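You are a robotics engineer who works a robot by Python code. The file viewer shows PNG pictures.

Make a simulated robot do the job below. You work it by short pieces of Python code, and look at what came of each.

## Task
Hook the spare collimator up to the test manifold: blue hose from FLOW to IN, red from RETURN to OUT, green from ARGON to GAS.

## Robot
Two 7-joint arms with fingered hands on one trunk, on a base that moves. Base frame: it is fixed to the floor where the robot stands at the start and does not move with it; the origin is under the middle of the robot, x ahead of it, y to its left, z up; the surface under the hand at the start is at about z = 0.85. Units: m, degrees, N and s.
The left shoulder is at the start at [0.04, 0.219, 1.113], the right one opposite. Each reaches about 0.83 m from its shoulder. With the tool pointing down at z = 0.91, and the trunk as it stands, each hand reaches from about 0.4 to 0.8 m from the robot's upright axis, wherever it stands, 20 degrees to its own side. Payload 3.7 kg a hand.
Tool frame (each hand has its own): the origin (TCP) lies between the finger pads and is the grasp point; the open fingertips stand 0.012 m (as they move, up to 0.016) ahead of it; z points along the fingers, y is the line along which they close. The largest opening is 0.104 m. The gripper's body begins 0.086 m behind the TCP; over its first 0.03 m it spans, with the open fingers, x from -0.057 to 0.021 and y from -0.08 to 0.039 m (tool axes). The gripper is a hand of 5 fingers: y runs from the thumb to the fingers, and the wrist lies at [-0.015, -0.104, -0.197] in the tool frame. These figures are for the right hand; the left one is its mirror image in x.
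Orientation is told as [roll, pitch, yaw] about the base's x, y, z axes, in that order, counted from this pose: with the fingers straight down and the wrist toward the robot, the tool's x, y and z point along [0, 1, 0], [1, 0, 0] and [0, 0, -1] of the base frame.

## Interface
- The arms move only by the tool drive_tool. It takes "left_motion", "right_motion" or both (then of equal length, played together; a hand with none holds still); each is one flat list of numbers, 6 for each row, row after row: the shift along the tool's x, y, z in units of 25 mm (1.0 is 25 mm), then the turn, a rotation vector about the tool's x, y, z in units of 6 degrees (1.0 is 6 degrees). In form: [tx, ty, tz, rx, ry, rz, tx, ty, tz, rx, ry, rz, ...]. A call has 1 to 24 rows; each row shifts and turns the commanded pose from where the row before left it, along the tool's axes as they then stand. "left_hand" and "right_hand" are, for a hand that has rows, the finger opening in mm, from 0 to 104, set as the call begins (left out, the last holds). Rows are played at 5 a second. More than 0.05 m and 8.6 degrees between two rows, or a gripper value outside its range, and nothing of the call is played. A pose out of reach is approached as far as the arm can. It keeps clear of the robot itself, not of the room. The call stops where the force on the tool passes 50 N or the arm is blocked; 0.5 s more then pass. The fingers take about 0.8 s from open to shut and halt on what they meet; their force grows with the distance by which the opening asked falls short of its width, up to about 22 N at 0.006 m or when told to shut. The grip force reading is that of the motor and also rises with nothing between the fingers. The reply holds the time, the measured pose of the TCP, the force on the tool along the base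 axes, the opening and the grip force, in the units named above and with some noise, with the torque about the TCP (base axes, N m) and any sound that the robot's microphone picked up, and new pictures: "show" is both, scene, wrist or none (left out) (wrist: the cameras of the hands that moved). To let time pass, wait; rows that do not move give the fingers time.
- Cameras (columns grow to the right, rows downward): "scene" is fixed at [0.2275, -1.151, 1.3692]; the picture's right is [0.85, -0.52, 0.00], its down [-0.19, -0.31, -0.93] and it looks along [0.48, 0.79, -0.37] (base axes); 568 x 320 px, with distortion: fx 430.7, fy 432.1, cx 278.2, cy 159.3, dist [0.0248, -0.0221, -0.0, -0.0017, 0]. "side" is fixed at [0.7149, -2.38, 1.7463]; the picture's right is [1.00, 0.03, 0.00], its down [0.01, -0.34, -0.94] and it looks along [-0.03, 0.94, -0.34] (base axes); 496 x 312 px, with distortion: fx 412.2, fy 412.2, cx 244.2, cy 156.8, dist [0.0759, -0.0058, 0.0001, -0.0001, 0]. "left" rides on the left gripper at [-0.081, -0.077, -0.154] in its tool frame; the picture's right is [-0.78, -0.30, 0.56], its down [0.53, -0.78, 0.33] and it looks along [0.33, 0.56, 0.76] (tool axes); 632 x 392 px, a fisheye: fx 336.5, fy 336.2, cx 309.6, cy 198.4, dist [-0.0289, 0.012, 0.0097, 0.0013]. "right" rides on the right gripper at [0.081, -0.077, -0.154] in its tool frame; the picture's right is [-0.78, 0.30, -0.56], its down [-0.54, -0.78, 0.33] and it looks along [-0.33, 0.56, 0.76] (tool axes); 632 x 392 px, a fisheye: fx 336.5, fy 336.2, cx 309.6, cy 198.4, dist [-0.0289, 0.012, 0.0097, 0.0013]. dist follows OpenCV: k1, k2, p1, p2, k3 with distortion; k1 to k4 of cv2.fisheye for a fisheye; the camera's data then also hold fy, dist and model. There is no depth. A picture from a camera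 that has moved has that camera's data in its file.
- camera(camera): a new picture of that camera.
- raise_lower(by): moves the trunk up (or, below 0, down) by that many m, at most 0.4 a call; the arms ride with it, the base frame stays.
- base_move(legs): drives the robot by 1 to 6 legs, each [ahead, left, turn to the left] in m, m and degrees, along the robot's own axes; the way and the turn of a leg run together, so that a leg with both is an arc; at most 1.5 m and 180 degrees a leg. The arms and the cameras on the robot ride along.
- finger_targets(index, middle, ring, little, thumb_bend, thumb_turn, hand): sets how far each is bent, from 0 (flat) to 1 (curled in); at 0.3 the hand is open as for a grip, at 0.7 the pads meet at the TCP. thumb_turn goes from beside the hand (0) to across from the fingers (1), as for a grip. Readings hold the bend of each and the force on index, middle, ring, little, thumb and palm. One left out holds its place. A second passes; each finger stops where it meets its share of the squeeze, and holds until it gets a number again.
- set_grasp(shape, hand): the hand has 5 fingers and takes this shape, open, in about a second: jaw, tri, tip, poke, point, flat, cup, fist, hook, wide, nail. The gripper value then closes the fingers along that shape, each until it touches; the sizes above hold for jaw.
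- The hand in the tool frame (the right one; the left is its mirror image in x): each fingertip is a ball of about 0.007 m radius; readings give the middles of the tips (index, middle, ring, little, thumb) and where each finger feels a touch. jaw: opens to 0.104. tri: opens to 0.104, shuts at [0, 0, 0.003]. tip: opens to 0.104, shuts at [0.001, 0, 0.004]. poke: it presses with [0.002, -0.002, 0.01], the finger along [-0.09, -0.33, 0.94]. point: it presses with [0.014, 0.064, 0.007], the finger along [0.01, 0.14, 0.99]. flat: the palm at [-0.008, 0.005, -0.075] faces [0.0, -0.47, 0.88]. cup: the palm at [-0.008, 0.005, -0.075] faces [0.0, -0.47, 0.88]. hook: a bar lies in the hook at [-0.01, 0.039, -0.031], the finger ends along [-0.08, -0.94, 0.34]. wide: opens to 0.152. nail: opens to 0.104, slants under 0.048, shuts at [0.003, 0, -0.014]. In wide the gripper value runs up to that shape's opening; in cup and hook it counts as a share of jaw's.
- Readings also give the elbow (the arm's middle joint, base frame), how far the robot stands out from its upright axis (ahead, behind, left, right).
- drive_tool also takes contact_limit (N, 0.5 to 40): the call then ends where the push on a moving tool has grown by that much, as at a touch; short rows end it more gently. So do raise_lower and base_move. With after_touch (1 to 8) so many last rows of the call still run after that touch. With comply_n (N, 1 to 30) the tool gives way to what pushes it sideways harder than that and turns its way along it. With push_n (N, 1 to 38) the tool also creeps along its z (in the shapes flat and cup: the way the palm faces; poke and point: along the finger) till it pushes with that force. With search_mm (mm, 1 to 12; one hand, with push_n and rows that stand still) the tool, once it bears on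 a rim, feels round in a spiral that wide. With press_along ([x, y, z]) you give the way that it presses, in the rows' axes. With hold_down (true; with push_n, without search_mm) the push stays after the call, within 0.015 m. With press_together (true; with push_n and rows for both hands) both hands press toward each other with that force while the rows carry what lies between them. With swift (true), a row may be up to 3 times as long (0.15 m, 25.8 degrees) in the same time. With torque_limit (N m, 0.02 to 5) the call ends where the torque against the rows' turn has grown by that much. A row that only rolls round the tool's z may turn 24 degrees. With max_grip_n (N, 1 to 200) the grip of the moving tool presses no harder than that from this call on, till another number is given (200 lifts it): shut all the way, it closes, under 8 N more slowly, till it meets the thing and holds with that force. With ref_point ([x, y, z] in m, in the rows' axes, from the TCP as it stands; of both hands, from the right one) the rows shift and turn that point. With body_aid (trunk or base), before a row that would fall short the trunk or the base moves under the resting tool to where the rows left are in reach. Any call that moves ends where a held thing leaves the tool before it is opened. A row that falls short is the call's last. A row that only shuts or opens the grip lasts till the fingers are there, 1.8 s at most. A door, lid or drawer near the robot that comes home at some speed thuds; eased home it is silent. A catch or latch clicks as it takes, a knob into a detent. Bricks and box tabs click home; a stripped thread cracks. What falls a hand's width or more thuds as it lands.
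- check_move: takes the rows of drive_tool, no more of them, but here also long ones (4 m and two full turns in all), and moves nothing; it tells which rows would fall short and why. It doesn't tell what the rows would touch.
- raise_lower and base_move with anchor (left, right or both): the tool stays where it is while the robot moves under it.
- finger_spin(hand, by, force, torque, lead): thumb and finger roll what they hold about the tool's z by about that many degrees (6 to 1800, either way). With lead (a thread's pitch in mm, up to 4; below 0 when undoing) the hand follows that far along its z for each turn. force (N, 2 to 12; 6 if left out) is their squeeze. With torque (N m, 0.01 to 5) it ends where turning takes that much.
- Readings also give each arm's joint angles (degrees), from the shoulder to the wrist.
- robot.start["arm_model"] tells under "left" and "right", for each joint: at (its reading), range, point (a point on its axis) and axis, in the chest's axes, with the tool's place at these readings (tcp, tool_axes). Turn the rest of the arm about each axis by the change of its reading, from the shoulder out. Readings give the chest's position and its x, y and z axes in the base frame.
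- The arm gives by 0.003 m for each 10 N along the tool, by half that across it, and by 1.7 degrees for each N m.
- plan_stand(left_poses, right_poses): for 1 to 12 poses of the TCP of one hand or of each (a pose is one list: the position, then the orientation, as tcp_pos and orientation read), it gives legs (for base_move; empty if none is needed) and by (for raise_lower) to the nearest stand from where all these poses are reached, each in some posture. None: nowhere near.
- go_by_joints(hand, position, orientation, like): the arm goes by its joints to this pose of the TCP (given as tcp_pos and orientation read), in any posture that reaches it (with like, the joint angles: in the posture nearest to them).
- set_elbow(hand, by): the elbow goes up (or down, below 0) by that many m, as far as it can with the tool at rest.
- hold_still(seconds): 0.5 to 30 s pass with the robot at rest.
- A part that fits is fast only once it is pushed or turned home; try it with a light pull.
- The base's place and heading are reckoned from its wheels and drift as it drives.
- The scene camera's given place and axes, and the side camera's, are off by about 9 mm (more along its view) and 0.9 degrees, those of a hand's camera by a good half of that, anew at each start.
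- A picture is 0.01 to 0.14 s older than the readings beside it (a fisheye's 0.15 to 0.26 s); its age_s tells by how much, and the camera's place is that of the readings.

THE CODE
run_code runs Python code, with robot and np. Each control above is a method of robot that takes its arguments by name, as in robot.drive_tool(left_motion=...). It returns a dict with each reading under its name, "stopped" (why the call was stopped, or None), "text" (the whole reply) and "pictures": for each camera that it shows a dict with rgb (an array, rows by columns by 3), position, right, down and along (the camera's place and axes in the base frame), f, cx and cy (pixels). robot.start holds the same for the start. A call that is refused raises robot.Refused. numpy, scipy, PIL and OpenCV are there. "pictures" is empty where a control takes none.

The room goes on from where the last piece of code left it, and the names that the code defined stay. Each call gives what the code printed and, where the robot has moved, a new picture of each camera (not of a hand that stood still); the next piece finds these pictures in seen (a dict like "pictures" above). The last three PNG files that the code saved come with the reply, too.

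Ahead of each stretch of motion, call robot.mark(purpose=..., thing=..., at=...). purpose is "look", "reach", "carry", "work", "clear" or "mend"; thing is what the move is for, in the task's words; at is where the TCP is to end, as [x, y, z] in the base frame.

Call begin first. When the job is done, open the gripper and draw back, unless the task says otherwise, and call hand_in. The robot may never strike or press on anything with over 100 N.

Request:
begin()

```text
The code runs in /workdir/runs/start0.
time_s: 0.0
left_tcp_pos: [0.5003, 0.0378, 1.1911]
left_orientation: [0.1, 0.1, 0.0]
left_wrist_force: [-0.1, 1.1, -0.2]
left_wrist_torque: [0.02, -0.01, 0.02]
left_grip_width: 0.1037
left_gripper_force: 0.1
left_shape: jaw
left_bend: [0.3, 0.3, 0.3, 0.3, 0.3, 0.97]
left_finger forces: [0.0, 0.0, 0.0, 0.0, 0.1, 0.0]
left_fingertips: [[-0.006, 0.0579, 0.0031], [0.0105, 0.0587, 0.0038], [0.0273, 0.0593, -0.0002], [0.0429, 0.0569, -0.0192], [0.0004, -0.0588, 0.0022]]
left_joint angles: [105.2, 13.5, -55.7, 84.7, 63.7, -114.6, 58.9]
left_elbow: [0.3403, 0.2753, 1.2043]
right_tcp_pos: [0.4141, -0.4047, 1.149]
right_orientation: [0.2, 0.1, 0.0]
right_wrist_force: [0.0, -0.3, 0.1]
right_wrist_torque: [-0.02, -0.01, -0.01]
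right_grip_width: 0.1038
right_gripper_force: 0.0
right_shape: jaw
right_bend: [0.3, 0.3, 0.3, 0.3, 0.3, 0.97]
right_finger forces: [0.0, 0.0, 0.1, 0.0, 0.0, 0.0]
right_fingertips: [[0.006, 0.058, 0.0034], [-0.0107, 0.0593, 0.0041], [-0.0285, 0.0589, -0.0005], [-0.0432, 0.057, -0.019], [0.0015, -0.0587, 0.0014]]
right_joint angles: [76.5, 65.6, -19.8, 104.3, 75.9, -115.3, 23.4]
right_elbow: [0.1769, -0.5062, 1.0977]
trunk travel left (down, up): [-0.35, 0.121]
robot x, y, heading: [-0.0008, -0.0013, -0.1]
stands out: [0.577, 0.374, 0.35, 0.581]
chest position: [0.0016, -0.0023, 1.1118]
chest axes: [[1.0, 0.0, -0.0018], [0.0, 1.0, 0.0017], [0.0018, -0.0017, 1.0]]
at 0 s; pictures: scene, right, left, side
```

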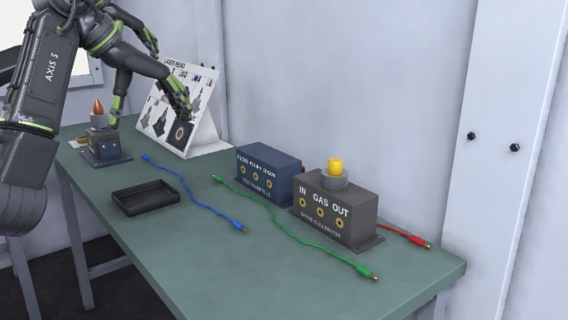

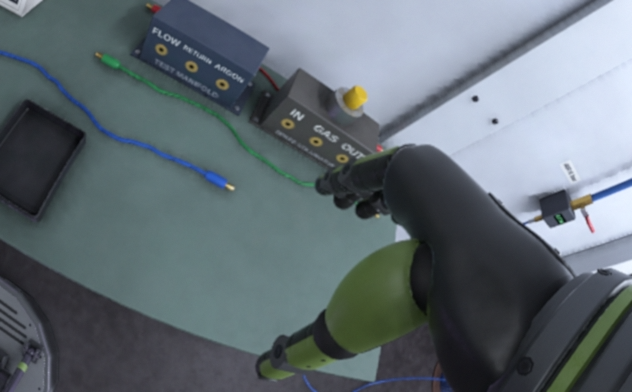

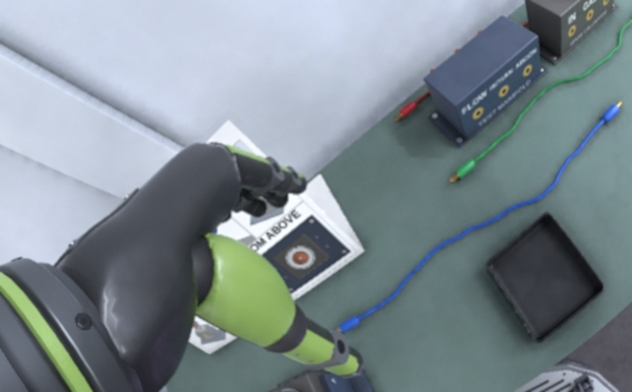

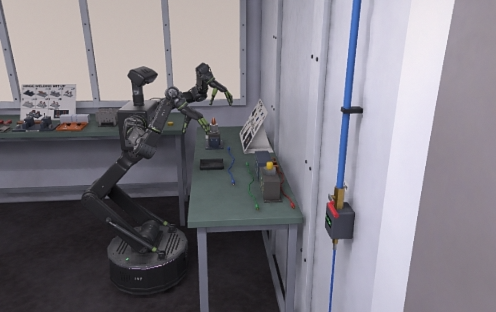

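```python
import cv2, os
from PIL import Image
print(robot.start.keys())
P=robot.start['pictures']
for k,v in P.items():
    print(k,{a:(b if a!='rgb' else b.shape) for a,b in v.items()})
print(robot.start['arm_model'])
print(os.listdir('.'))
def up(img,name,box=None,s=3):
    if box: img=img[box[1]:box[3],box[0]:box[2]]
    im=cv2.resize(img,None,fx=s,fy=s,interpolation=cv2.INTER_CUBIC)
    Image.fromarray(im).save(name)
up(P['scene']['rgb'],'a.png',(120,120,470,300),4)
up(P['right']['rgb'],'b.png',(0,0,420,240),3)
up(P['left']['rgb'],'c.png',(320,0,632,350),3)
```

```text
dict_keys(['stopped', 'text', 'time_s', 'left_tcp_pos', 'left_orientation', 'left_wrist_force', 'left_wrist_torque', 'left_grip_width', 'left_gripper_force', 'left_shape', 'left_bend', 'left_finger forces', 'left_fingertips', 'left_joint angles', 'left_elbow', 'right_tcp_pos', 'right_orientation', 'right_wrist_force', 'right_wrist_torque', 'right_grip_width', 'right_gripper_force', 'right_shape', 'right_bend', 'right_finger forces', 'right_fingertips', 'right_joint angles', 'right_elbow', 'trunk travel left (down, up)', 'robot x, y, heading', 'stands out', 'chest position', 'chest axes', 'pictures', 'arm_model'])
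scene {'position': array([ 0.2275, -1.151 ,  1.3692]), 'right': array([ 0.8544, -0.5196,  0.    ]), 'down': array([-0.1914, -0.3147, -0.9297]), 'along': array([ 0.4831,  0.7944, -0.3683]), 'f': 430.7, 'cx': 278.2, 'cy': 159.3, 'fy': 432.1, 'dist': array([ 0.0248, -0.0221, -0.    , -0.0017,  0.    ]), 'model': 'radial', 'age_s': 0.123, 'rgb': (320, 568, 3)}
right {'position': array([ 0.3375, -0.3217,  1.3021]), 'right': array([ 0.2975, -0.7768,  0.555 ]), 'down': array([-0.7767, -0.535 , -0.3324]), 'along': array([ 0.5551, -0.3322, -0.7625]), 'f': 336.5, 'cx': 309.6, 'cy': 198.4, 'fy': 336.2, 'dist': array([-0.0289,  0.012 ,  0.0097,  0.0013]), 'model': 'fisheye', 'age_s': 0.197, 'rgb': (392, 632, 3)}
left {'position': array([ 0.4238, -0.0433,  1.3447]), 'right': array([-0.2953, -0.7756, -0.5579]), 'down': array([-0.7771,  0.5347, -0.3319]), 'along': array([ 0.5558,  0.3355, -0.7606]), 'f': 336.5, 'cx': 309.6, 'cy': 198.4, 'fy': 336.2, 'dist': array([-0.0289,  0.012 ,  0.0097,  0.0013]), 'model': 'fisheye', 'age_s': 0.194, 'rgb': (392, 632, 3)}
side {'position': array([ 0.7149, -2.38  ,  1.7463]), 'right': array([0.9994, 0.0343, 0.    ]), 'down': array([ 0.0117, -0.34  , -0.9404]), 'along': array([-0.0322,  0.9398, -0.3402]), 'f': 412.2, 'cx': 244.2, 'cy': 156.8, 'fy': 412.2, 'dist': array([ 0.0759, -0.0058,  0.0001, -0.0001,  0.    ]), 'model': 'radial', 'age_s': 0.126, 'rgb': (312, 496, 3)}
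{'left': {'at': [105.16, 13.46, -55.67, 84.66, 63.72, -114.56, 58.87], 'range': [[-66.0, 170.0], [-23.0, 147.0], [-147.0, 147.0], [2.0, 144.0], [-164.0, 164.0], [-115.0, 115.0], [-172.0, 172.0]], 'point': [[0.038, 0.1525, 0.0004], [0.038, 0.221, 0.0003], [0.1273, 0.2432, 0.0246], [0.3363, 0.279, 0.0933], [0.3666, 0.2123, 0.1551], [0.3913, 0.0577, 0.278], [0.4245, 0.0575, 0.2341]], 'axis': [[0.0, -1.0, 0.0017], [-0.2632, 0.0016, 0.9647], [-0.9382, -0.2332, -0.2555], [0.344, -0.5498, -0.7612], [-0.1243, 0.7768, -0.6173], [-0.6823, -0.5186, -0.5153], [-0.6036, 0.0019, 0.7972]], 'slides': [False, False, False, False, False, False, False], 'tcp': [0.4962, 0.0422, 0.081], 'tool_axes': [[-0.0003, 1.0, -0.0027], [1.0, 0.0003, 0.0023], [0.0023, -0.0027, -1.0]]}, 'right': {'at': [76.49, 65.59, -19.78, 104.26, 75.85, -115.32, 23.4], 'range': [[-66.0, 170.0], [-23.0, 147.0], [-147.0, 147.0], [2.0, 144.0], [-164.0, 164.0], [-115.0, 115.0], [-172.0, 172.0]], 'point': [[0.038, -0.1487, 0.0009], [0.038, -0.2173, 0.001], [0.0763, -0.3039, -0.0079], [0.1759, -0.5033, -0.012], [0.224, -0.4864, 0.0691], [0.3042, -0.4145, 0.2365], [0.3374, -0.4146, 0.1927]], 'axis': [[0.0, -1.0, 0.0017], [-0.2318, -0.0016, -0.9728], [0.402, -0.9108, -0.0943], [-0.755, -0.388, 0.5285], [0.403, 0.3612, 0.8409], [0.317, -0.917, 0.242], [0.6037, -0.0017, -0.7972]], 'slides': [False, False, False, False, False, False, False], 'tcp': [0.4091, -0.3999, 0.0395], 'tool_axes': [[-0.0004, 1.0, -0.0025], [1.0, 0.0004, 0.0024], [0.0024, -0.0025, -1.0]]}}
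['now.json', '.link', '.new', '.mark', '.shown', 'printed.txt', 'pics']
at 0 s; pictures: a.png, b.png, c.png
```

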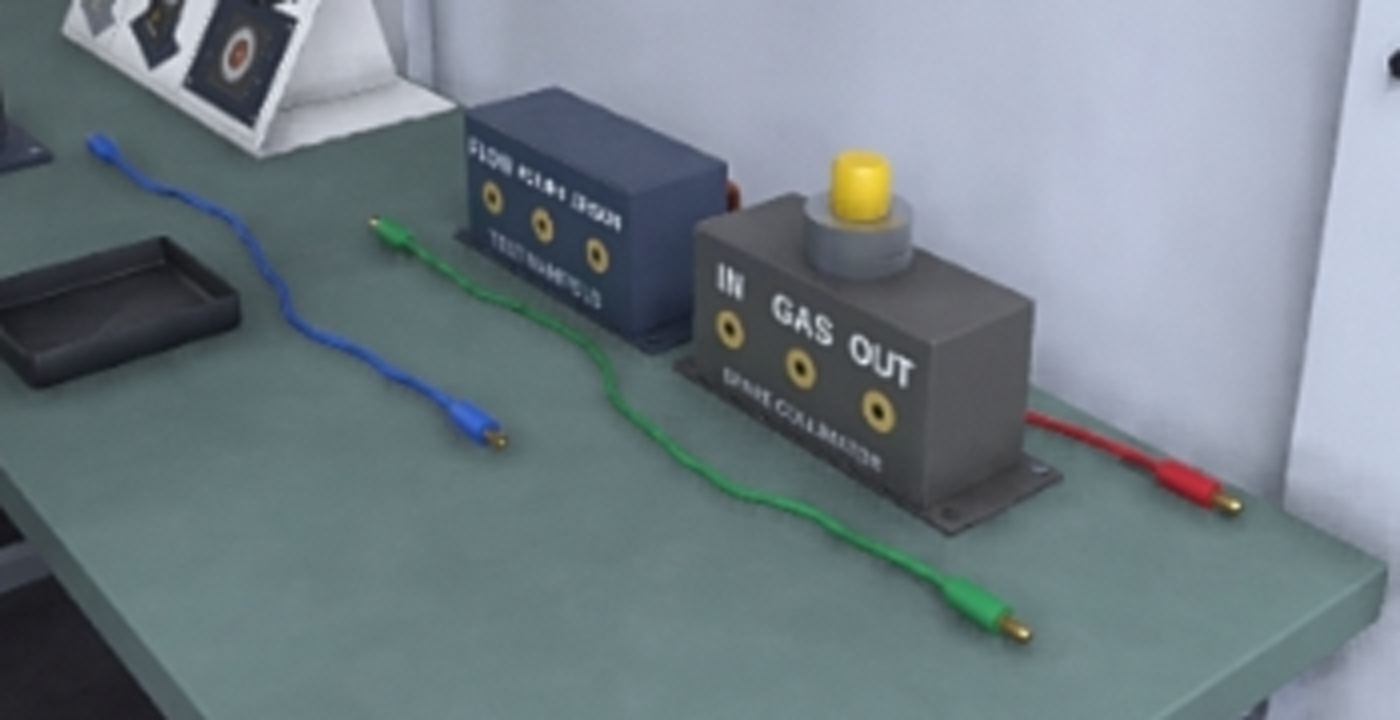

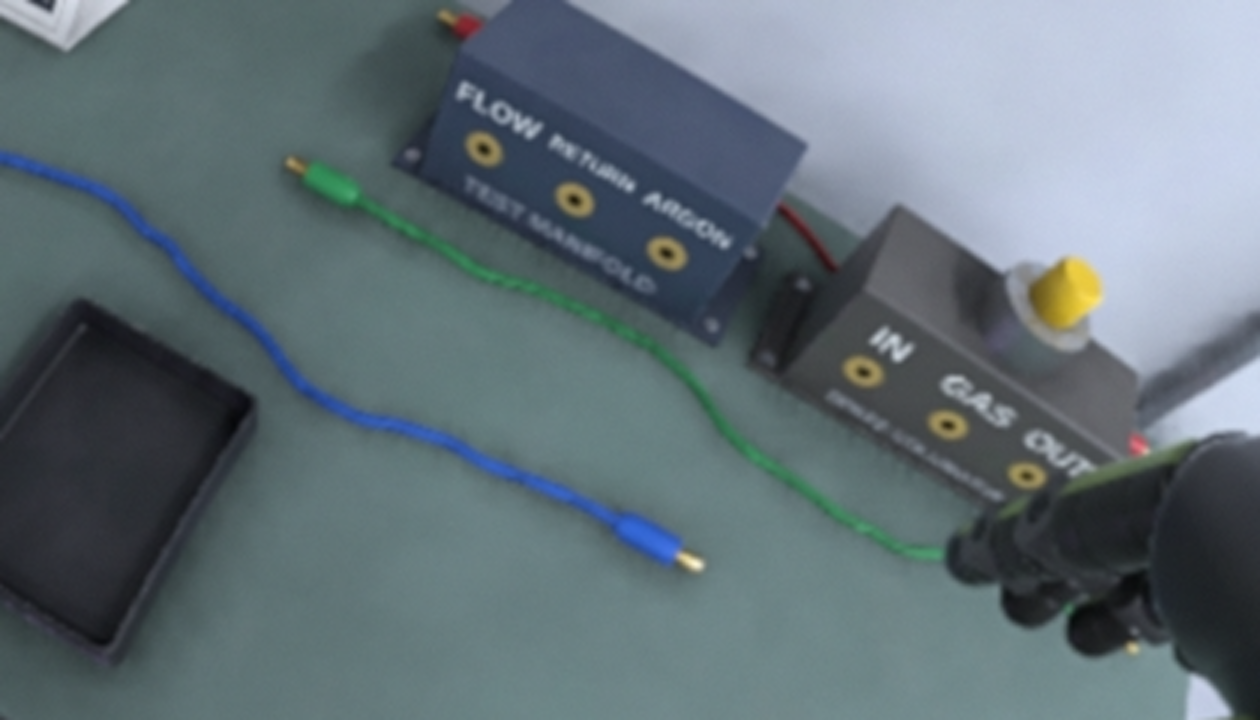

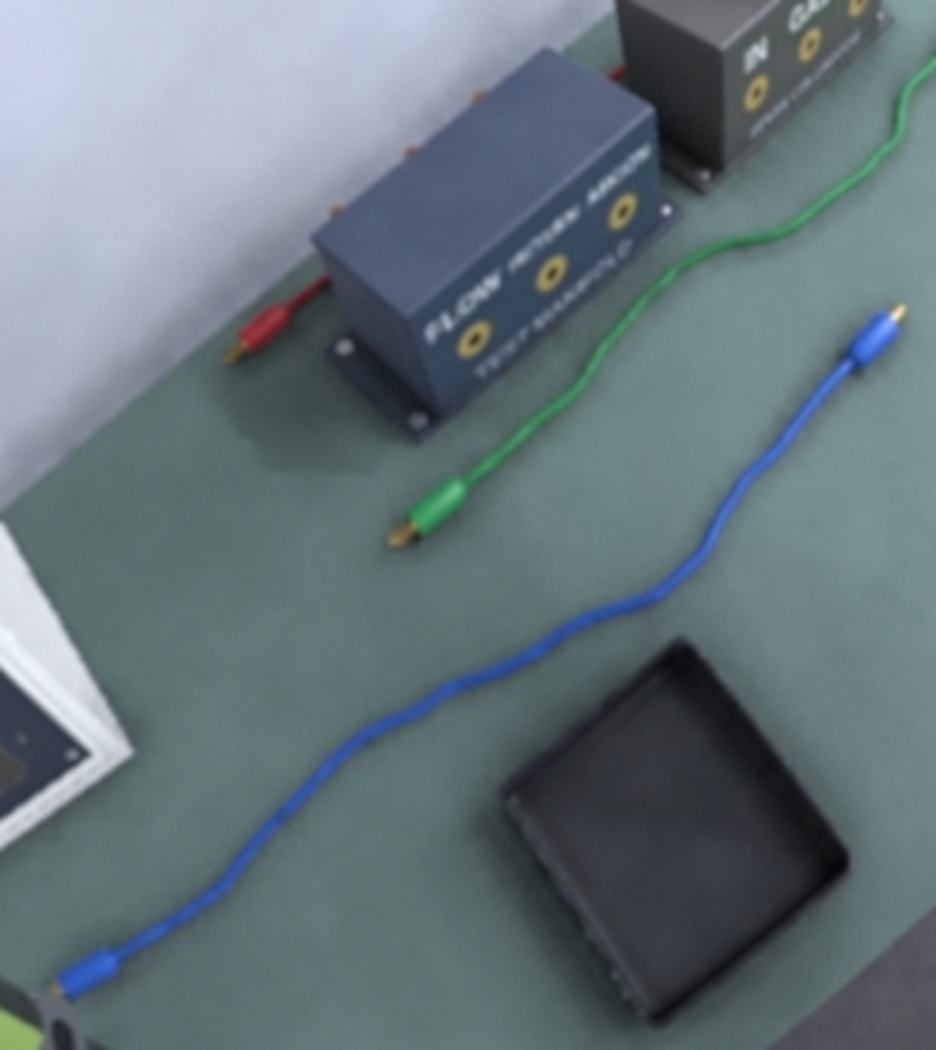

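```python
from scipy.spatial.transform import Rotation as Rot
from scipy.optimize import least_squares
def avg(cam,n=6):
    ims=[];
    for i in range(n):
        r=robot.camera(camera=cam)
        p=r['pictures'][cam]; ims.append(p)
    out=dict(ims[-1]); out['rgb']=np.clip(np.mean([p['rgb'].astype(float) for p in ims],0)+.5,0,255).astype(np.uint8)
    for k in ['position','right','down','along']:
        out[k]=np.mean([p[k] for p in ims],0)
    return out
S0={c:avg(c) for c in ['scene','side','left','right']}
def camR(c): 
    M=np.array([c['right'],c['down'],c['along']]).T
    u,s,vt=np.linalg.svd(M); return u@vt
def proj(c,X):
    X=np.atleast_2d(np.array(X,float)); q=(X-c['position'])@camR(c)
    if c['model']=='fisheye':
        r=np.hypot(q[:,0],q[:,1]); th=np.arctan2(r,q[:,2]); k=c['dist']
        td=th*(1+k[0]*th**2+k[1]*th**4+k[2]*th**6+k[3]*th**8)
        s=td/np.maximum(r,1e-12); x=q[:,0]*s; y=q[:,1]*s
    else:
        a=q[:,0]/q[:,2]; b=q[:,1]/q[:,2]; k1,k2,p1,p2,k3=c['dist']; r2=a*a+b*b
        d=1+k1*r2+k2*r2**2+k3*r2**3
        x=a*d+2*p1*a*b+p2*(r2+2*a*a); y=b*d+p1*(r2+2*b*b)+2*p2*a*b
    return np.stack([x*c['f']+c['cx'],y*c['fy']+c['cy']],1)
def ray(c,uv):
    x=(uv[0]-c['cx'])/c['f']; y=(uv[1]-c['cy'])/c['fy']
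    if c['model']=='fisheye':
        td=np.hypot(x,y); th=td; k=c['dist']
        for i in range(20):
            th=td/(1+k[0]*th**2+k[1]*th**4+k[2]*th**6+k[3]*th**8)
        d=np.array([np.sin(th)*x/max(td,1e-12),np.sin(th)*y/max(td,1e-12),np.cos(th)])
    else:
        K=np.array([[c['f'],0,c['cx']],[0,c['fy'],c['cy']],[0,0,1]])
        a=cv2.undistortPoints(np.array([[uv]],float),K,np.array(c['dist']))[0,0]
        d=np.array([a[0],a[1],1]); d/=np.linalg.norm(d)
    return camR(c)@d
def onz(c,uv,z):
    d=ray(c,uv); return c['position']+d*(z-c['position'][2])/d[2]
def tri(obs):
    A=np.zeros((3,3));b=np.zeros(3)
    for c,uv in obs:
        d=ray(c,uv); M=np.eye(3)-np.outer(d,d); A+=M; b+=M@c['position']
    X=np.linalg.solve(A,b)
    return X,[np.round(proj(c,X)[0]-uv,1) for c,uv in obs]
def crop(img,name,box,s=6,grid=10,pts=None):
    x0,y0,x1,y1=box
    im=cv2.resize(img[y0:y1,x0:x1],None,fx=s,fy=s,interpolation=cv2.INTER_CUBIC).copy()
    if grid:
      for x in range((x0//grid+1)*grid,x1,grid):
        X=int((x-x0+.5)*s); cv2.line(im,(X,0),(X,8),(255,255,0),1); cv2.putText(im,str(x),(X-12,20),0,.35,(255,255,0),1)
      for y in range((y0//grid+1)*grid,y1,grid):
        Y=int((y-y0+.5)*s); cv2.line(im,(0,Y),(8,Y),(255,255,0),1); cv2.putText(im,str(y),(10,Y+4),0,.35,(255,255,0),1)
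    if pts is not None:
        for p in pts:
            cv2.drawMarker(im,(int(round((p[0]-x0+.5)*s-.5)),int(round((p[1]-y0+.5)*s-.5))),(255,0,255),cv2.MARKER_CROSS,7,1)
    if name: Image.fromarray(im).save(name)
    return im
crop(S0['scene']['rgb'],'a.png',(200,130,440,290),6)
crop(S0['right']['rgb'],'b.png',(80,0,400,230),5)
crop(S0['left']['rgb'],'c.png',(385,0,632,200),6)
print(S0['left']['position'],S0['right']['position'])
```

```text
[ 0.4238 -0.0433  1.3447] [ 0.3375 -0.3217  1.3021]
at 0 s; pictures: a.png, b.png, c.png
```

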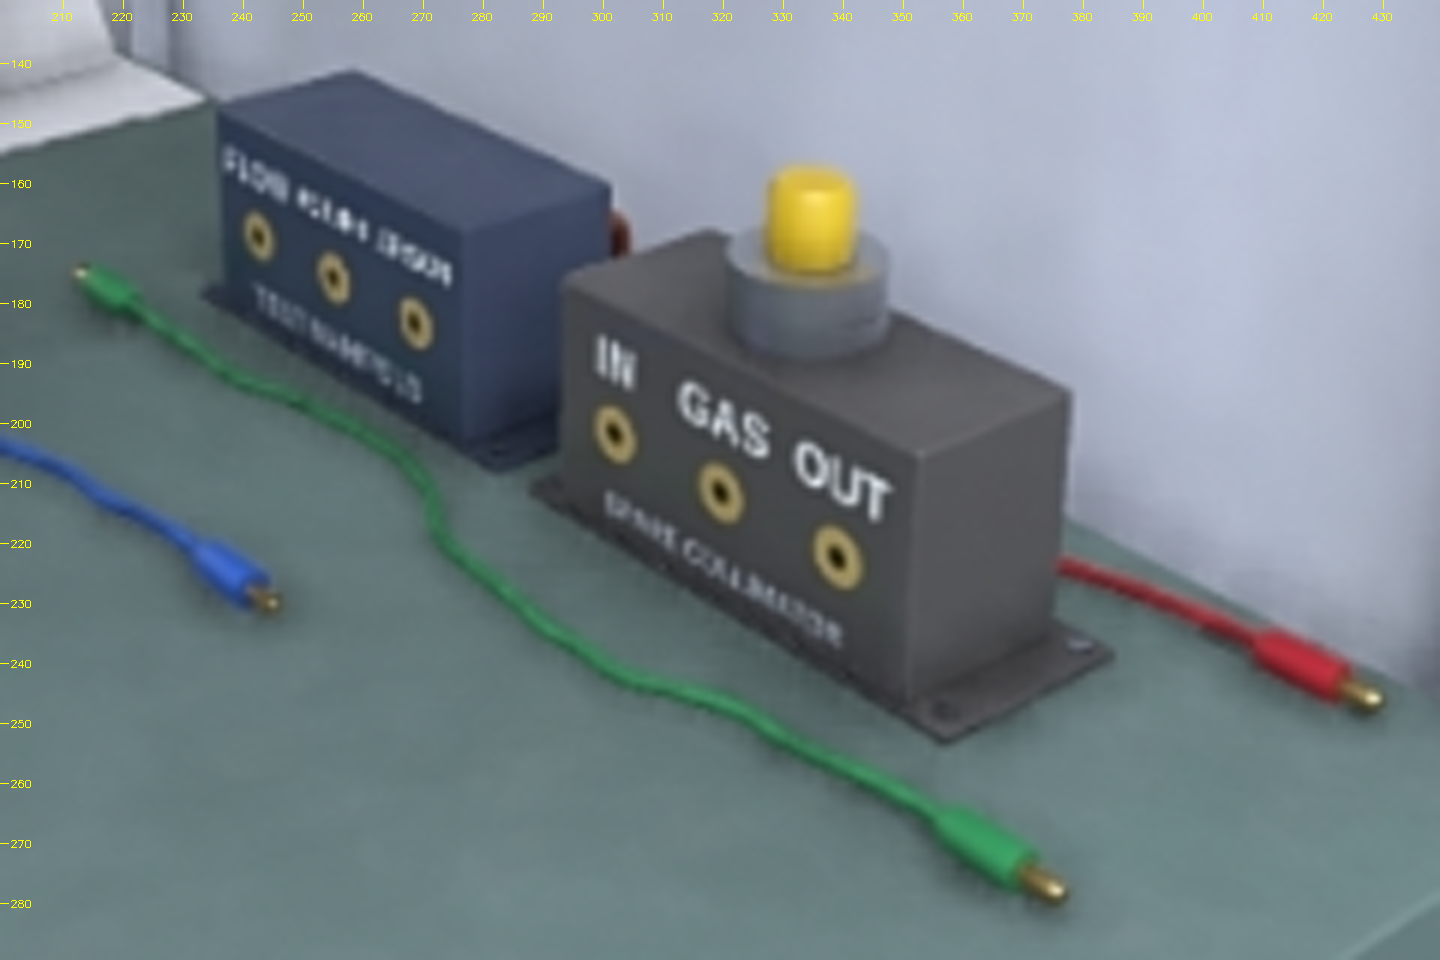

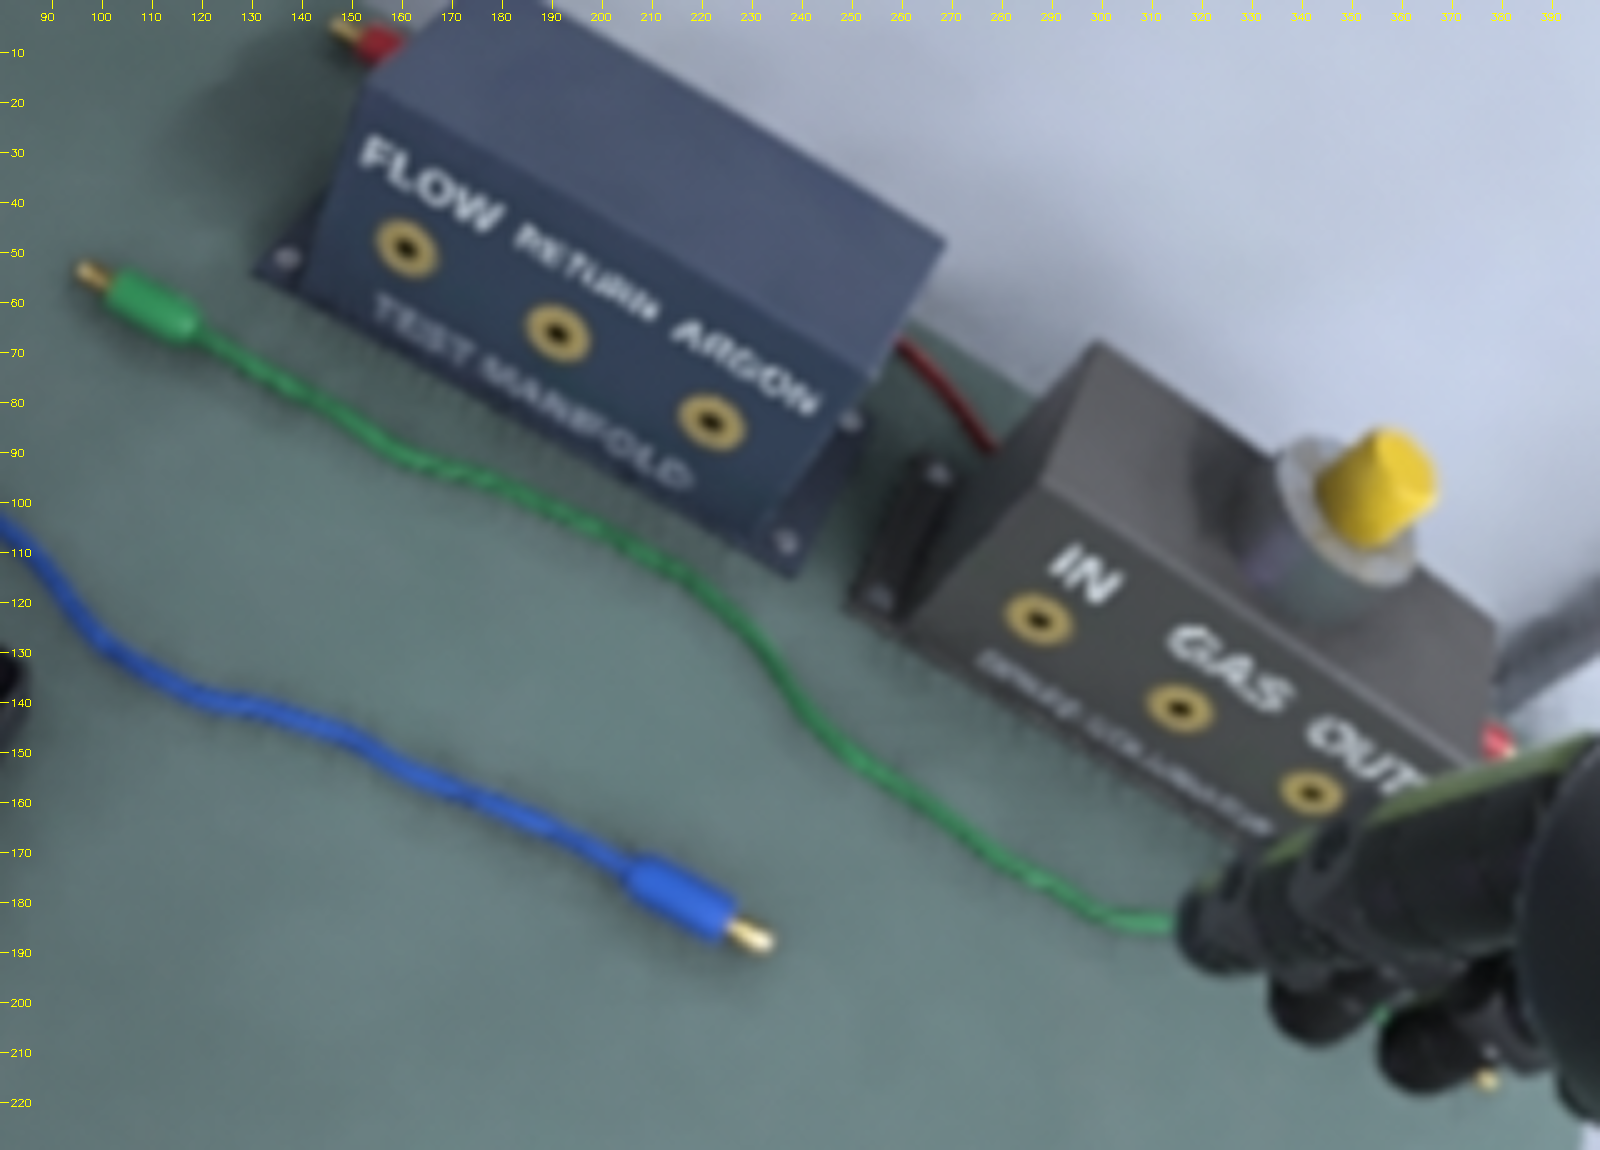

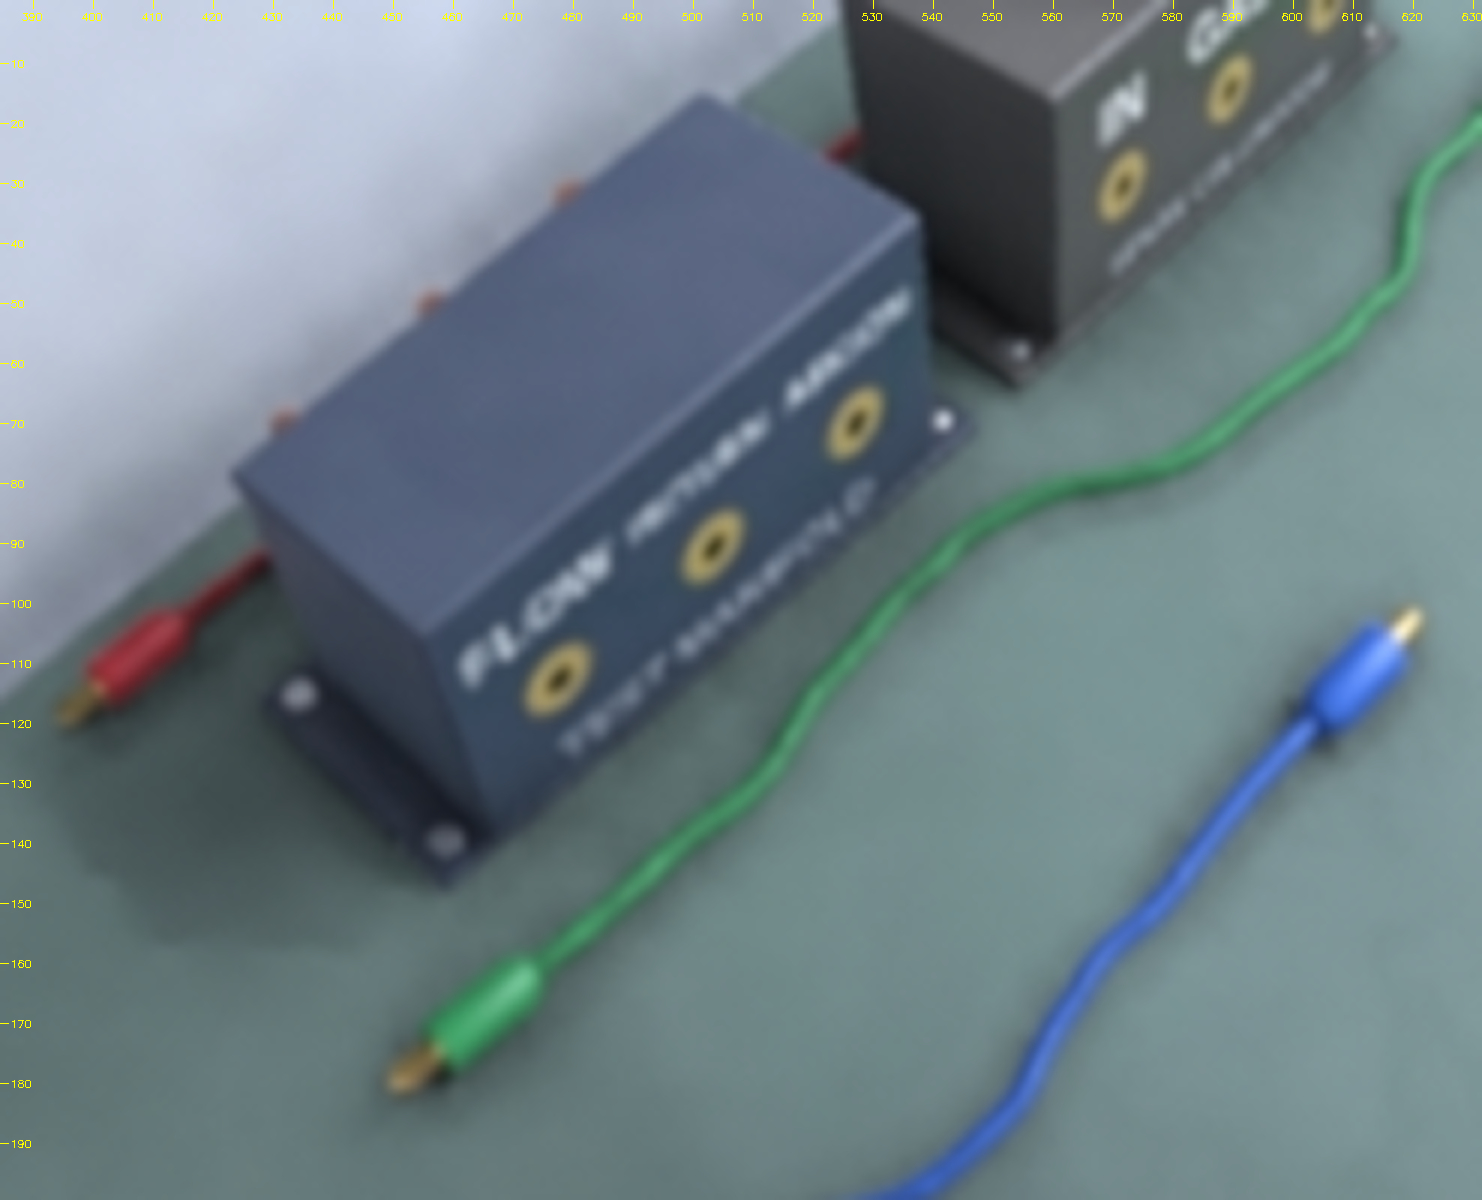

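```python
def cv(box,s): return lambda X,Y: np.array([box[0]+(X+.5)/s-.5, box[1]+(Y+.5)/s-.5])
fs=cv((200,130),6); fr=cv((80,0),5); fl=cv((385,0),6)
O={
'FLOW':dict(scene=fs(258,236),right=fr(407,248),left=fl(558,679)),
'RETURN':dict(scene=fs(333,278),right=fr(558,333),left=fl(713,547)),
'ARGON':dict(scene=fs(415,323),right=fr(711,422),left=fl(855,424)),
'IN':dict(scene=fs(614,433),right=fr(1039,620),left=fl(1122,186)),
'GAS':dict(scene=fs(721,492),right=fr(1179,708),left=fl(1229,89)),
'OUT':dict(scene=fs(837,556),right=fr(1311,793)),
'm_fl':dict(scene=fs(217,108),right=fr(366,82),left=fl(424,630)),
'm_fr':dict(scene=fs(467,230),right=fr(873,378),left=fl(920,214)),
'm_br':dict(scene=fs(611,184),right=fr(947,241),left=fl(704,91)),
'm_bl':dict(scene=fs(353,69),left=fl(229,474)),
'c_fl':dict(scene=fs(563,279),right=fr(1044,482),left=fl(1054,98)),
'c_bl':dict(scene=fs(712,229),right=fr(1098,339)),
'c_br':dict(scene=fs(1073,391),right=fr(1497,622)),
'm_s1':dict(right=fr(287,259),left=fl(445,841)),
'm_s2':dict(scene=fs(497,451),right=fr(786,541),left=fl(943,420)),
'c_s1':dict(right=fr(880,598),left=fl(1020,350)),
'c_s2':dict(scene=fs(945,711),left=fl(1372,33)),
'gL_tip':dict(scene=fs(76,270),right=fr(79,268),left=fl(391,1087)),
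'gL_front':dict(scene=fs(90,281),right=fr(111,285),left=fl(441,1050)),
'gL_back':dict(scene=fs(136,303),right=fr(197,328),left=fl(536,971)),
'bR_tip':dict(scene=fs(277,605),right=fr(772,944),left=fl(1419,610)),
'bR_front':dict(scene=fs(255,592),right=fr(727,924),left=fl(1394,640)),
'bR_back':dict(scene=fs(196,547),right=fr(630,870),left=fl(1316,720)),
'rL_tip':dict(right=fr(332,22),left=fl(59,722)),
}
for k,o in O.items():
    X,res=tri([(S0[c],uv) for c,uv in o.items()]); print(k,np.round(X,4),res)
def adj(c,d):
    o=dict(c); R=camR(c)@Rot.from_rotvec(d[3:]).as_matrix()
    o['position']=c['position']+camR(c)@d[:3]; o['right'],o['down'],o['along']=R.T
    return o
names=list(O); X0=np.array([tri([(S0[c],uv) for c,uv in O[k].items()])[0] for k in names])
cams=['scene','right','left']; sig={'scene':(.006,.009),'right':(.003,.005),'left':(.003,.005)}
def f(p):
    C={c:adj(S0[c],p[6*i:6*i+6]) for i,c in enumerate(cams)}; X=p[18:].reshape(-1,3); r=[]
    for k,x in zip(names,X):
        for c,uv in O[k].items(): r+=list((proj(C[c],x)[0]-uv)/(.25 if k.isupper() else .6))
    for i,c in enumerate(cams): r+=list(p[6*i:6*i+3]/sig[c][0])+list(p[6*i+3:6*i+6]/sig[c][1])
    r+=list((X[:3,2]-X[:3,2].mean())/.0002)+list((X[3:6,2]-X[3:6,2].mean())/.0002)
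    return np.array(r)
s=least_squares(f,np.r_[np.zeros(18),X0.ravel()],loss='soft_l1')
D={c:s.x[6*i:6*i+6] for i,c in enumerate(cams)}; C0={c:adj(S0[c],D[c]) for c in cams}
W=dict(zip(names,s.x[18:].reshape(-1,3)))
for c in cams: print(c,np.round(D[c],4))
for k in names: print(k,np.round(W[k],4),[np.round(proj(C0[c],W[k])[0]-uv,1) for c,uv in O[k].items()])
```

```text
FLOW [ 0.7078 -0.1617  0.9013] [array([-1.9,  1.9]), array([ 0.1, -1.3]), array([-1.2, -3.6])]
RETURN [ 0.7146 -0.2211  0.9007] [array([-2.1,  2.1]), array([ 0.2, -1.2]), array([-1.4, -3.7])]
ARGON [ 0.7215 -0.2804  0.9   ] [array([-2.4,  2.4]), array([ 0.5, -1.2]), array([-1.6, -3.9])]
IN [ 0.7358 -0.4096  0.8997] [array([-2.7,  3. ]), array([ 0.6, -1.3]), array([-1.6, -3.9])]
GAS [ 0.7429 -0.4693  0.8992] [array([-3. ,  3.3]), array([ 0.9, -1.1]), array([-1.8, -3.9])]
OUT [ 0.7528 -0.5298  0.9012] [array([-1.9,  2.4]), array([ 2.3, -2.7])]
m_fl [ 0.7054 -0.1299  0.9549] [array([-1.7,  1.7]), array([ 0.5, -1.1]), array([-1.4, -3.2])]
m_fr [ 0.7263 -0.3155  0.9536] [array([-2.4,  2.8]), array([ 0.9, -1.6]), array([-1.7, -3.9])]
m_br [ 0.8037 -0.3062  0.9537] [array([-2.4,  3. ]), array([ 0.8, -1.1]), array([-2.1, -4. ])]
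m_bl [ 0.7823 -0.1192  0.9561] [array([-1.8,  1.9]), array([-2.3, -4.2])]
c_fl [ 0.7332 -0.3776  0.9536] [array([-2.4,  3. ]), array([ 0.4, -1.5]), array([-1.5, -4. ])]
c_bl [ 0.8143 -0.3689  0.9556] [array([-1.4,  2.2]), array([ 2.4, -2.7])]
c_br [ 0.8362 -0.5552  0.9548] [array([-1.6,  2.8]), array([ 2.4, -2.6])]
m_s1 [ 0.7103 -0.1157  0.8545] [array([-1. ,  0.7]), array([-0.3, -1.2])]
m_s2 [ 0.7347 -0.3254  0.8564] [array([-2.5,  2.1]), array([ 0.4, -0.1]), array([-2.1, -3.8])]
c_s1 [ 0.7334 -0.363   0.8567] [array([-1.5,  1. ]), array([-0.4, -1.7])]
c_s2 [ 0.7625 -0.5753  0.8563] [array([-3.7,  3.7]), array([-2.4, -5. ])]
gL_tip [ 0.6575 -0.0644  0.8607] [array([-1.7,  1.4]), array([ 0.1, -1.3]), array([-0.7, -3. ])]
gL_front [ 0.6579 -0.0802  0.8616] [array([-1.7,  1.2]), array([ 0.5, -0.7]), array([-1.1, -2.7])]
gL_back [ 0.6644 -0.1146  0.8602] [array([-2.4,  1.7]), array([ 0.3, -0.9]), array([-1.6, -4.1])]
bR_tip [ 0.5965 -0.3911  0.8596] [array([-2.9,  2.1]), array([ 0.5, -1.1]), array([-1.5, -3.6])]
bR_front [ 0.5943 -0.3768  0.8591] [array([-3. ,  1.9]), array([ 1.1, -1. ]), array([-1.7, -3.2])]
bR_back [ 0.5892 -0.3399  0.8616] [array([-2.3,  2. ]), array([-0.5, -1.6]), array([-0.6, -3.7])]
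rL_tip [ 0.8203 -0.0436  0.8573] [array([-1. ,  0.7]), array([-0.4, -1.3])]
scene [-0.0021  0.0057  0.0014 -0.0069  0.0004  0.0154]
right [ 0.0005  0.0001  0.0005 -0.0024  0.0011 -0.0027]
left [-0.0011 -0.0003 -0.0007  0.0029 -0.0018 -0.0052]
FLOW [ 0.7112 -0.1621  0.8927] [array([0.1, 0.1]), array([-0.1, -0. ]), array([ 0., -0.])]
RETURN [ 0.7176 -0.2223  0.8927] [array([0.1, 0. ]), array([-0.1,  0. ]), array([ 0., -0.])]
ARGON [ 0.724  -0.2823  0.8927] [array([-0.1, -0. ]), array([0., 0.]), array([-0. , -0.1])]
IN [ 0.7379 -0.4126  0.8931] [array([0.1, 0. ]), array([-0.1, -0.1]), array([ 0.1, -0. ])]
GAS [ 0.7445 -0.4726  0.893 ] [array([-0. , -0.1]), array([ 0.1, -0. ]), array([-0. ,  0.1])]
OUT [ 0.7509 -0.5327  0.8931] [array([-0.,  0.]), array([ 0., -0.])]
m_fl [ 0.7089 -0.1298  0.9473] [array([-0.1, -0.4]), array([0.4, 0.1]), array([-0.1,  0.3])]
m_fr [ 0.7289 -0.3177  0.9467] [array([-0.2,  0.2]), array([ 0.4, -0.2]), array([-0. ,  0.2])]
m_br [ 0.8071 -0.308   0.9466] [array([-0.2,  0. ]), array([0.1, 0.2]), array([-0.2,  0. ])]
m_bl [ 0.7867 -0.1193  0.9464] [array([-0.1,  0.1]), array([-0. , -0.1])]
c_fl [ 0.7357 -0.3804  0.9471] [array([0.2, 0. ]), array([-0.1, -0.1]), array([ 0.2, -0. ])]
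c_bl [ 0.8147 -0.3707  0.9462] [array([-0.,  0.]), array([ 0., -0.])]
c_br [ 0.8351 -0.5581  0.9461] [array([ 0.1, -0.1]), array([-0.1,  0.1])]
m_s1 [ 0.7158 -0.1159  0.8487] [array([ 0.1, -0.1]), array([0. , 0.1])]
m_s2 [ 0.7367 -0.3278  0.8492] [array([ 0.1, -0.5]), array([-0.1,  1. ]), array([-0.3, -0.1])]
c_s1 [ 0.7393 -0.3662  0.8521] [array([-0.2,  0.2]), array([-0.1, -0.3])]
c_s2 [ 0.7627 -0.579   0.8493] [array([-0.4,  0.4]), array([-0.2, -0.5])]
gL_tip [ 0.6605 -0.0633  0.8512] [array([0.1, 0.1]), array([ 0. , -0.2]), array([0.1, 0.1])]
gL_front [ 0.6605 -0.0797  0.8532] [array([ 0. , -0.4]), array([0.4, 0.2]), array([-0.1,  0.3])]
gL_back [ 0.6663 -0.1145  0.8518] [array([-0.7,  0.1]), array([-0.1,  0.3]), array([-0.3, -0.6])]
bR_tip [ 0.5971 -0.3942  0.8535] [array([-0.1, -0. ]), array([0.2, 0. ]), array([-0.1,  0.1])]
bR_front [ 0.5949 -0.3799  0.853 ] [array([-0.2, -0.2]), array([0.8, 0.2]), array([-0.4,  0.4])]
bR_back [ 0.59   -0.343   0.8549] [array([0.4, 0.2]), array([-0.6, -0.3]), array([ 0.7, -0.2])]
rL_tip [ 0.8283 -0.0423  0.8504] [array([ 0., -0.]), array([0., 0.])]
at 0 s; pictures: none, as the robot has not moved
```

```python
def ortho(c,z,xr=(0.35,0.95),yr=(-0.8,0.45),res=.001):
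    xs=np.arange(xr[1],xr[0],-res); ys=np.arange(yr[1],yr[0],-res)
    G=np.stack(np.meshgrid(xs,ys,indexing='ij'),-1); X=np.c_[G.reshape(-1,2),np.full(G.shape[0]*G.shape[1],z)]
    uv=proj(c,X).astype(np.float32).reshape(len(xs),len(ys),2)
    im=cv2.remap(c['rgb'],uv[...,0],uv[...,1],cv2.INTER_CUBIC).copy()
    st=.1 if xr[1]-xr[0]>.3 else .02
    for x in np.arange(np.ceil(xr[0]/st)*st,xr[1],st):
        Y=int(round((xr[1]-x)/res)); cv2.line(im,(0,Y),(12,Y),(255,255,0),1); cv2.putText(im,'%.2f'%x,(14,Y+4),0,.4,(255,255,0),1)
        for y in np.arange(np.ceil(yr[0]/st)*st,yr[1],st):
            cv2.drawMarker(im,(int(round((yr[1]-y)/res)),Y),(255,255,0),cv2.MARKER_CROSS,5,1)
    for y in np.arange(np.ceil(yr[0]/st)*st,yr[1],st):
        Xp=int(round((yr[1]-y)/res)); cv2.putText(im,'%.2f'%y,(Xp-15,14),0,.4,(255,255,0),1)
    return im
for c,n in zip(cams,'abc'): Image.fromarray(ortho(C0[c],.851)).save(n+'.png')
```

```text
at 0 s; pictures: a.png, b.png, c.png
```

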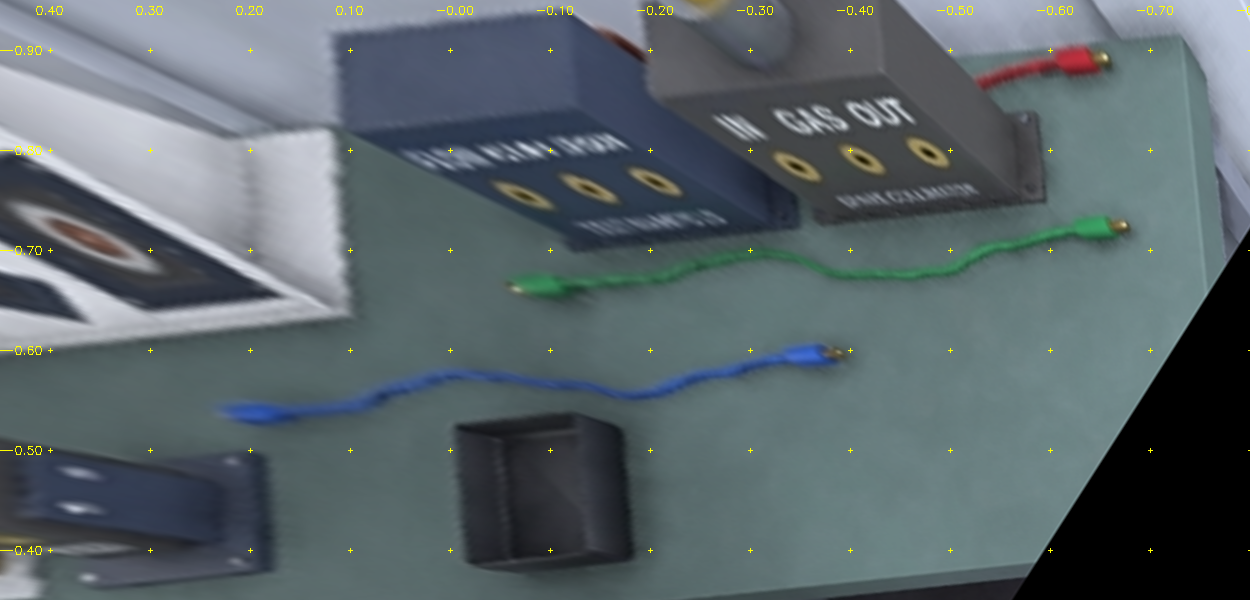

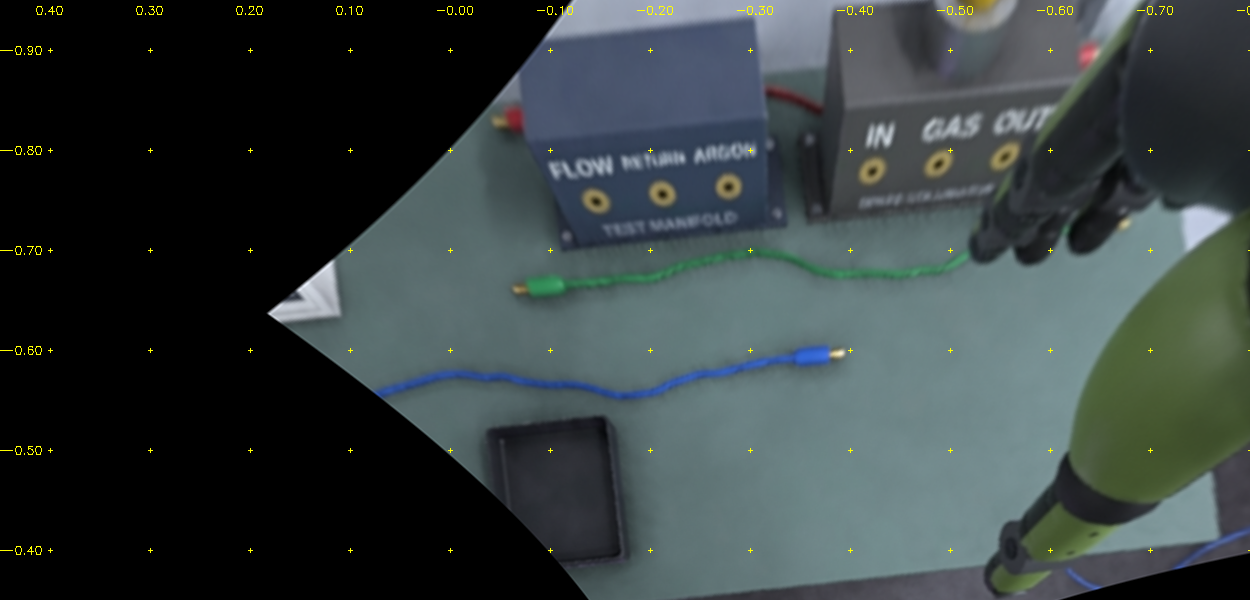

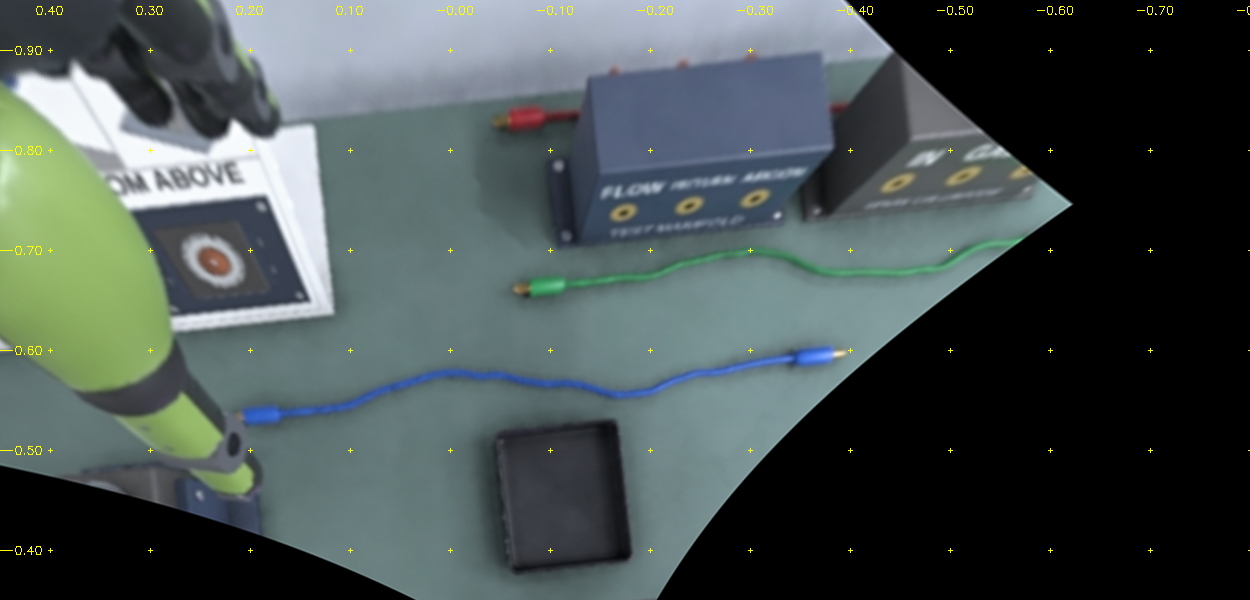

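```python
crop(S0['side']['rgb'],'a.png',(70,50,360,312),5,20)
crop(S0['scene']['rgb'],'b.png',(0,0,240,320),4,20)
crop(S0['scene']['rgb'],'c.png',(330,0,568,320),4,20)
```

```text
at 0 s; pictures: a.png, b.png, c.png
```

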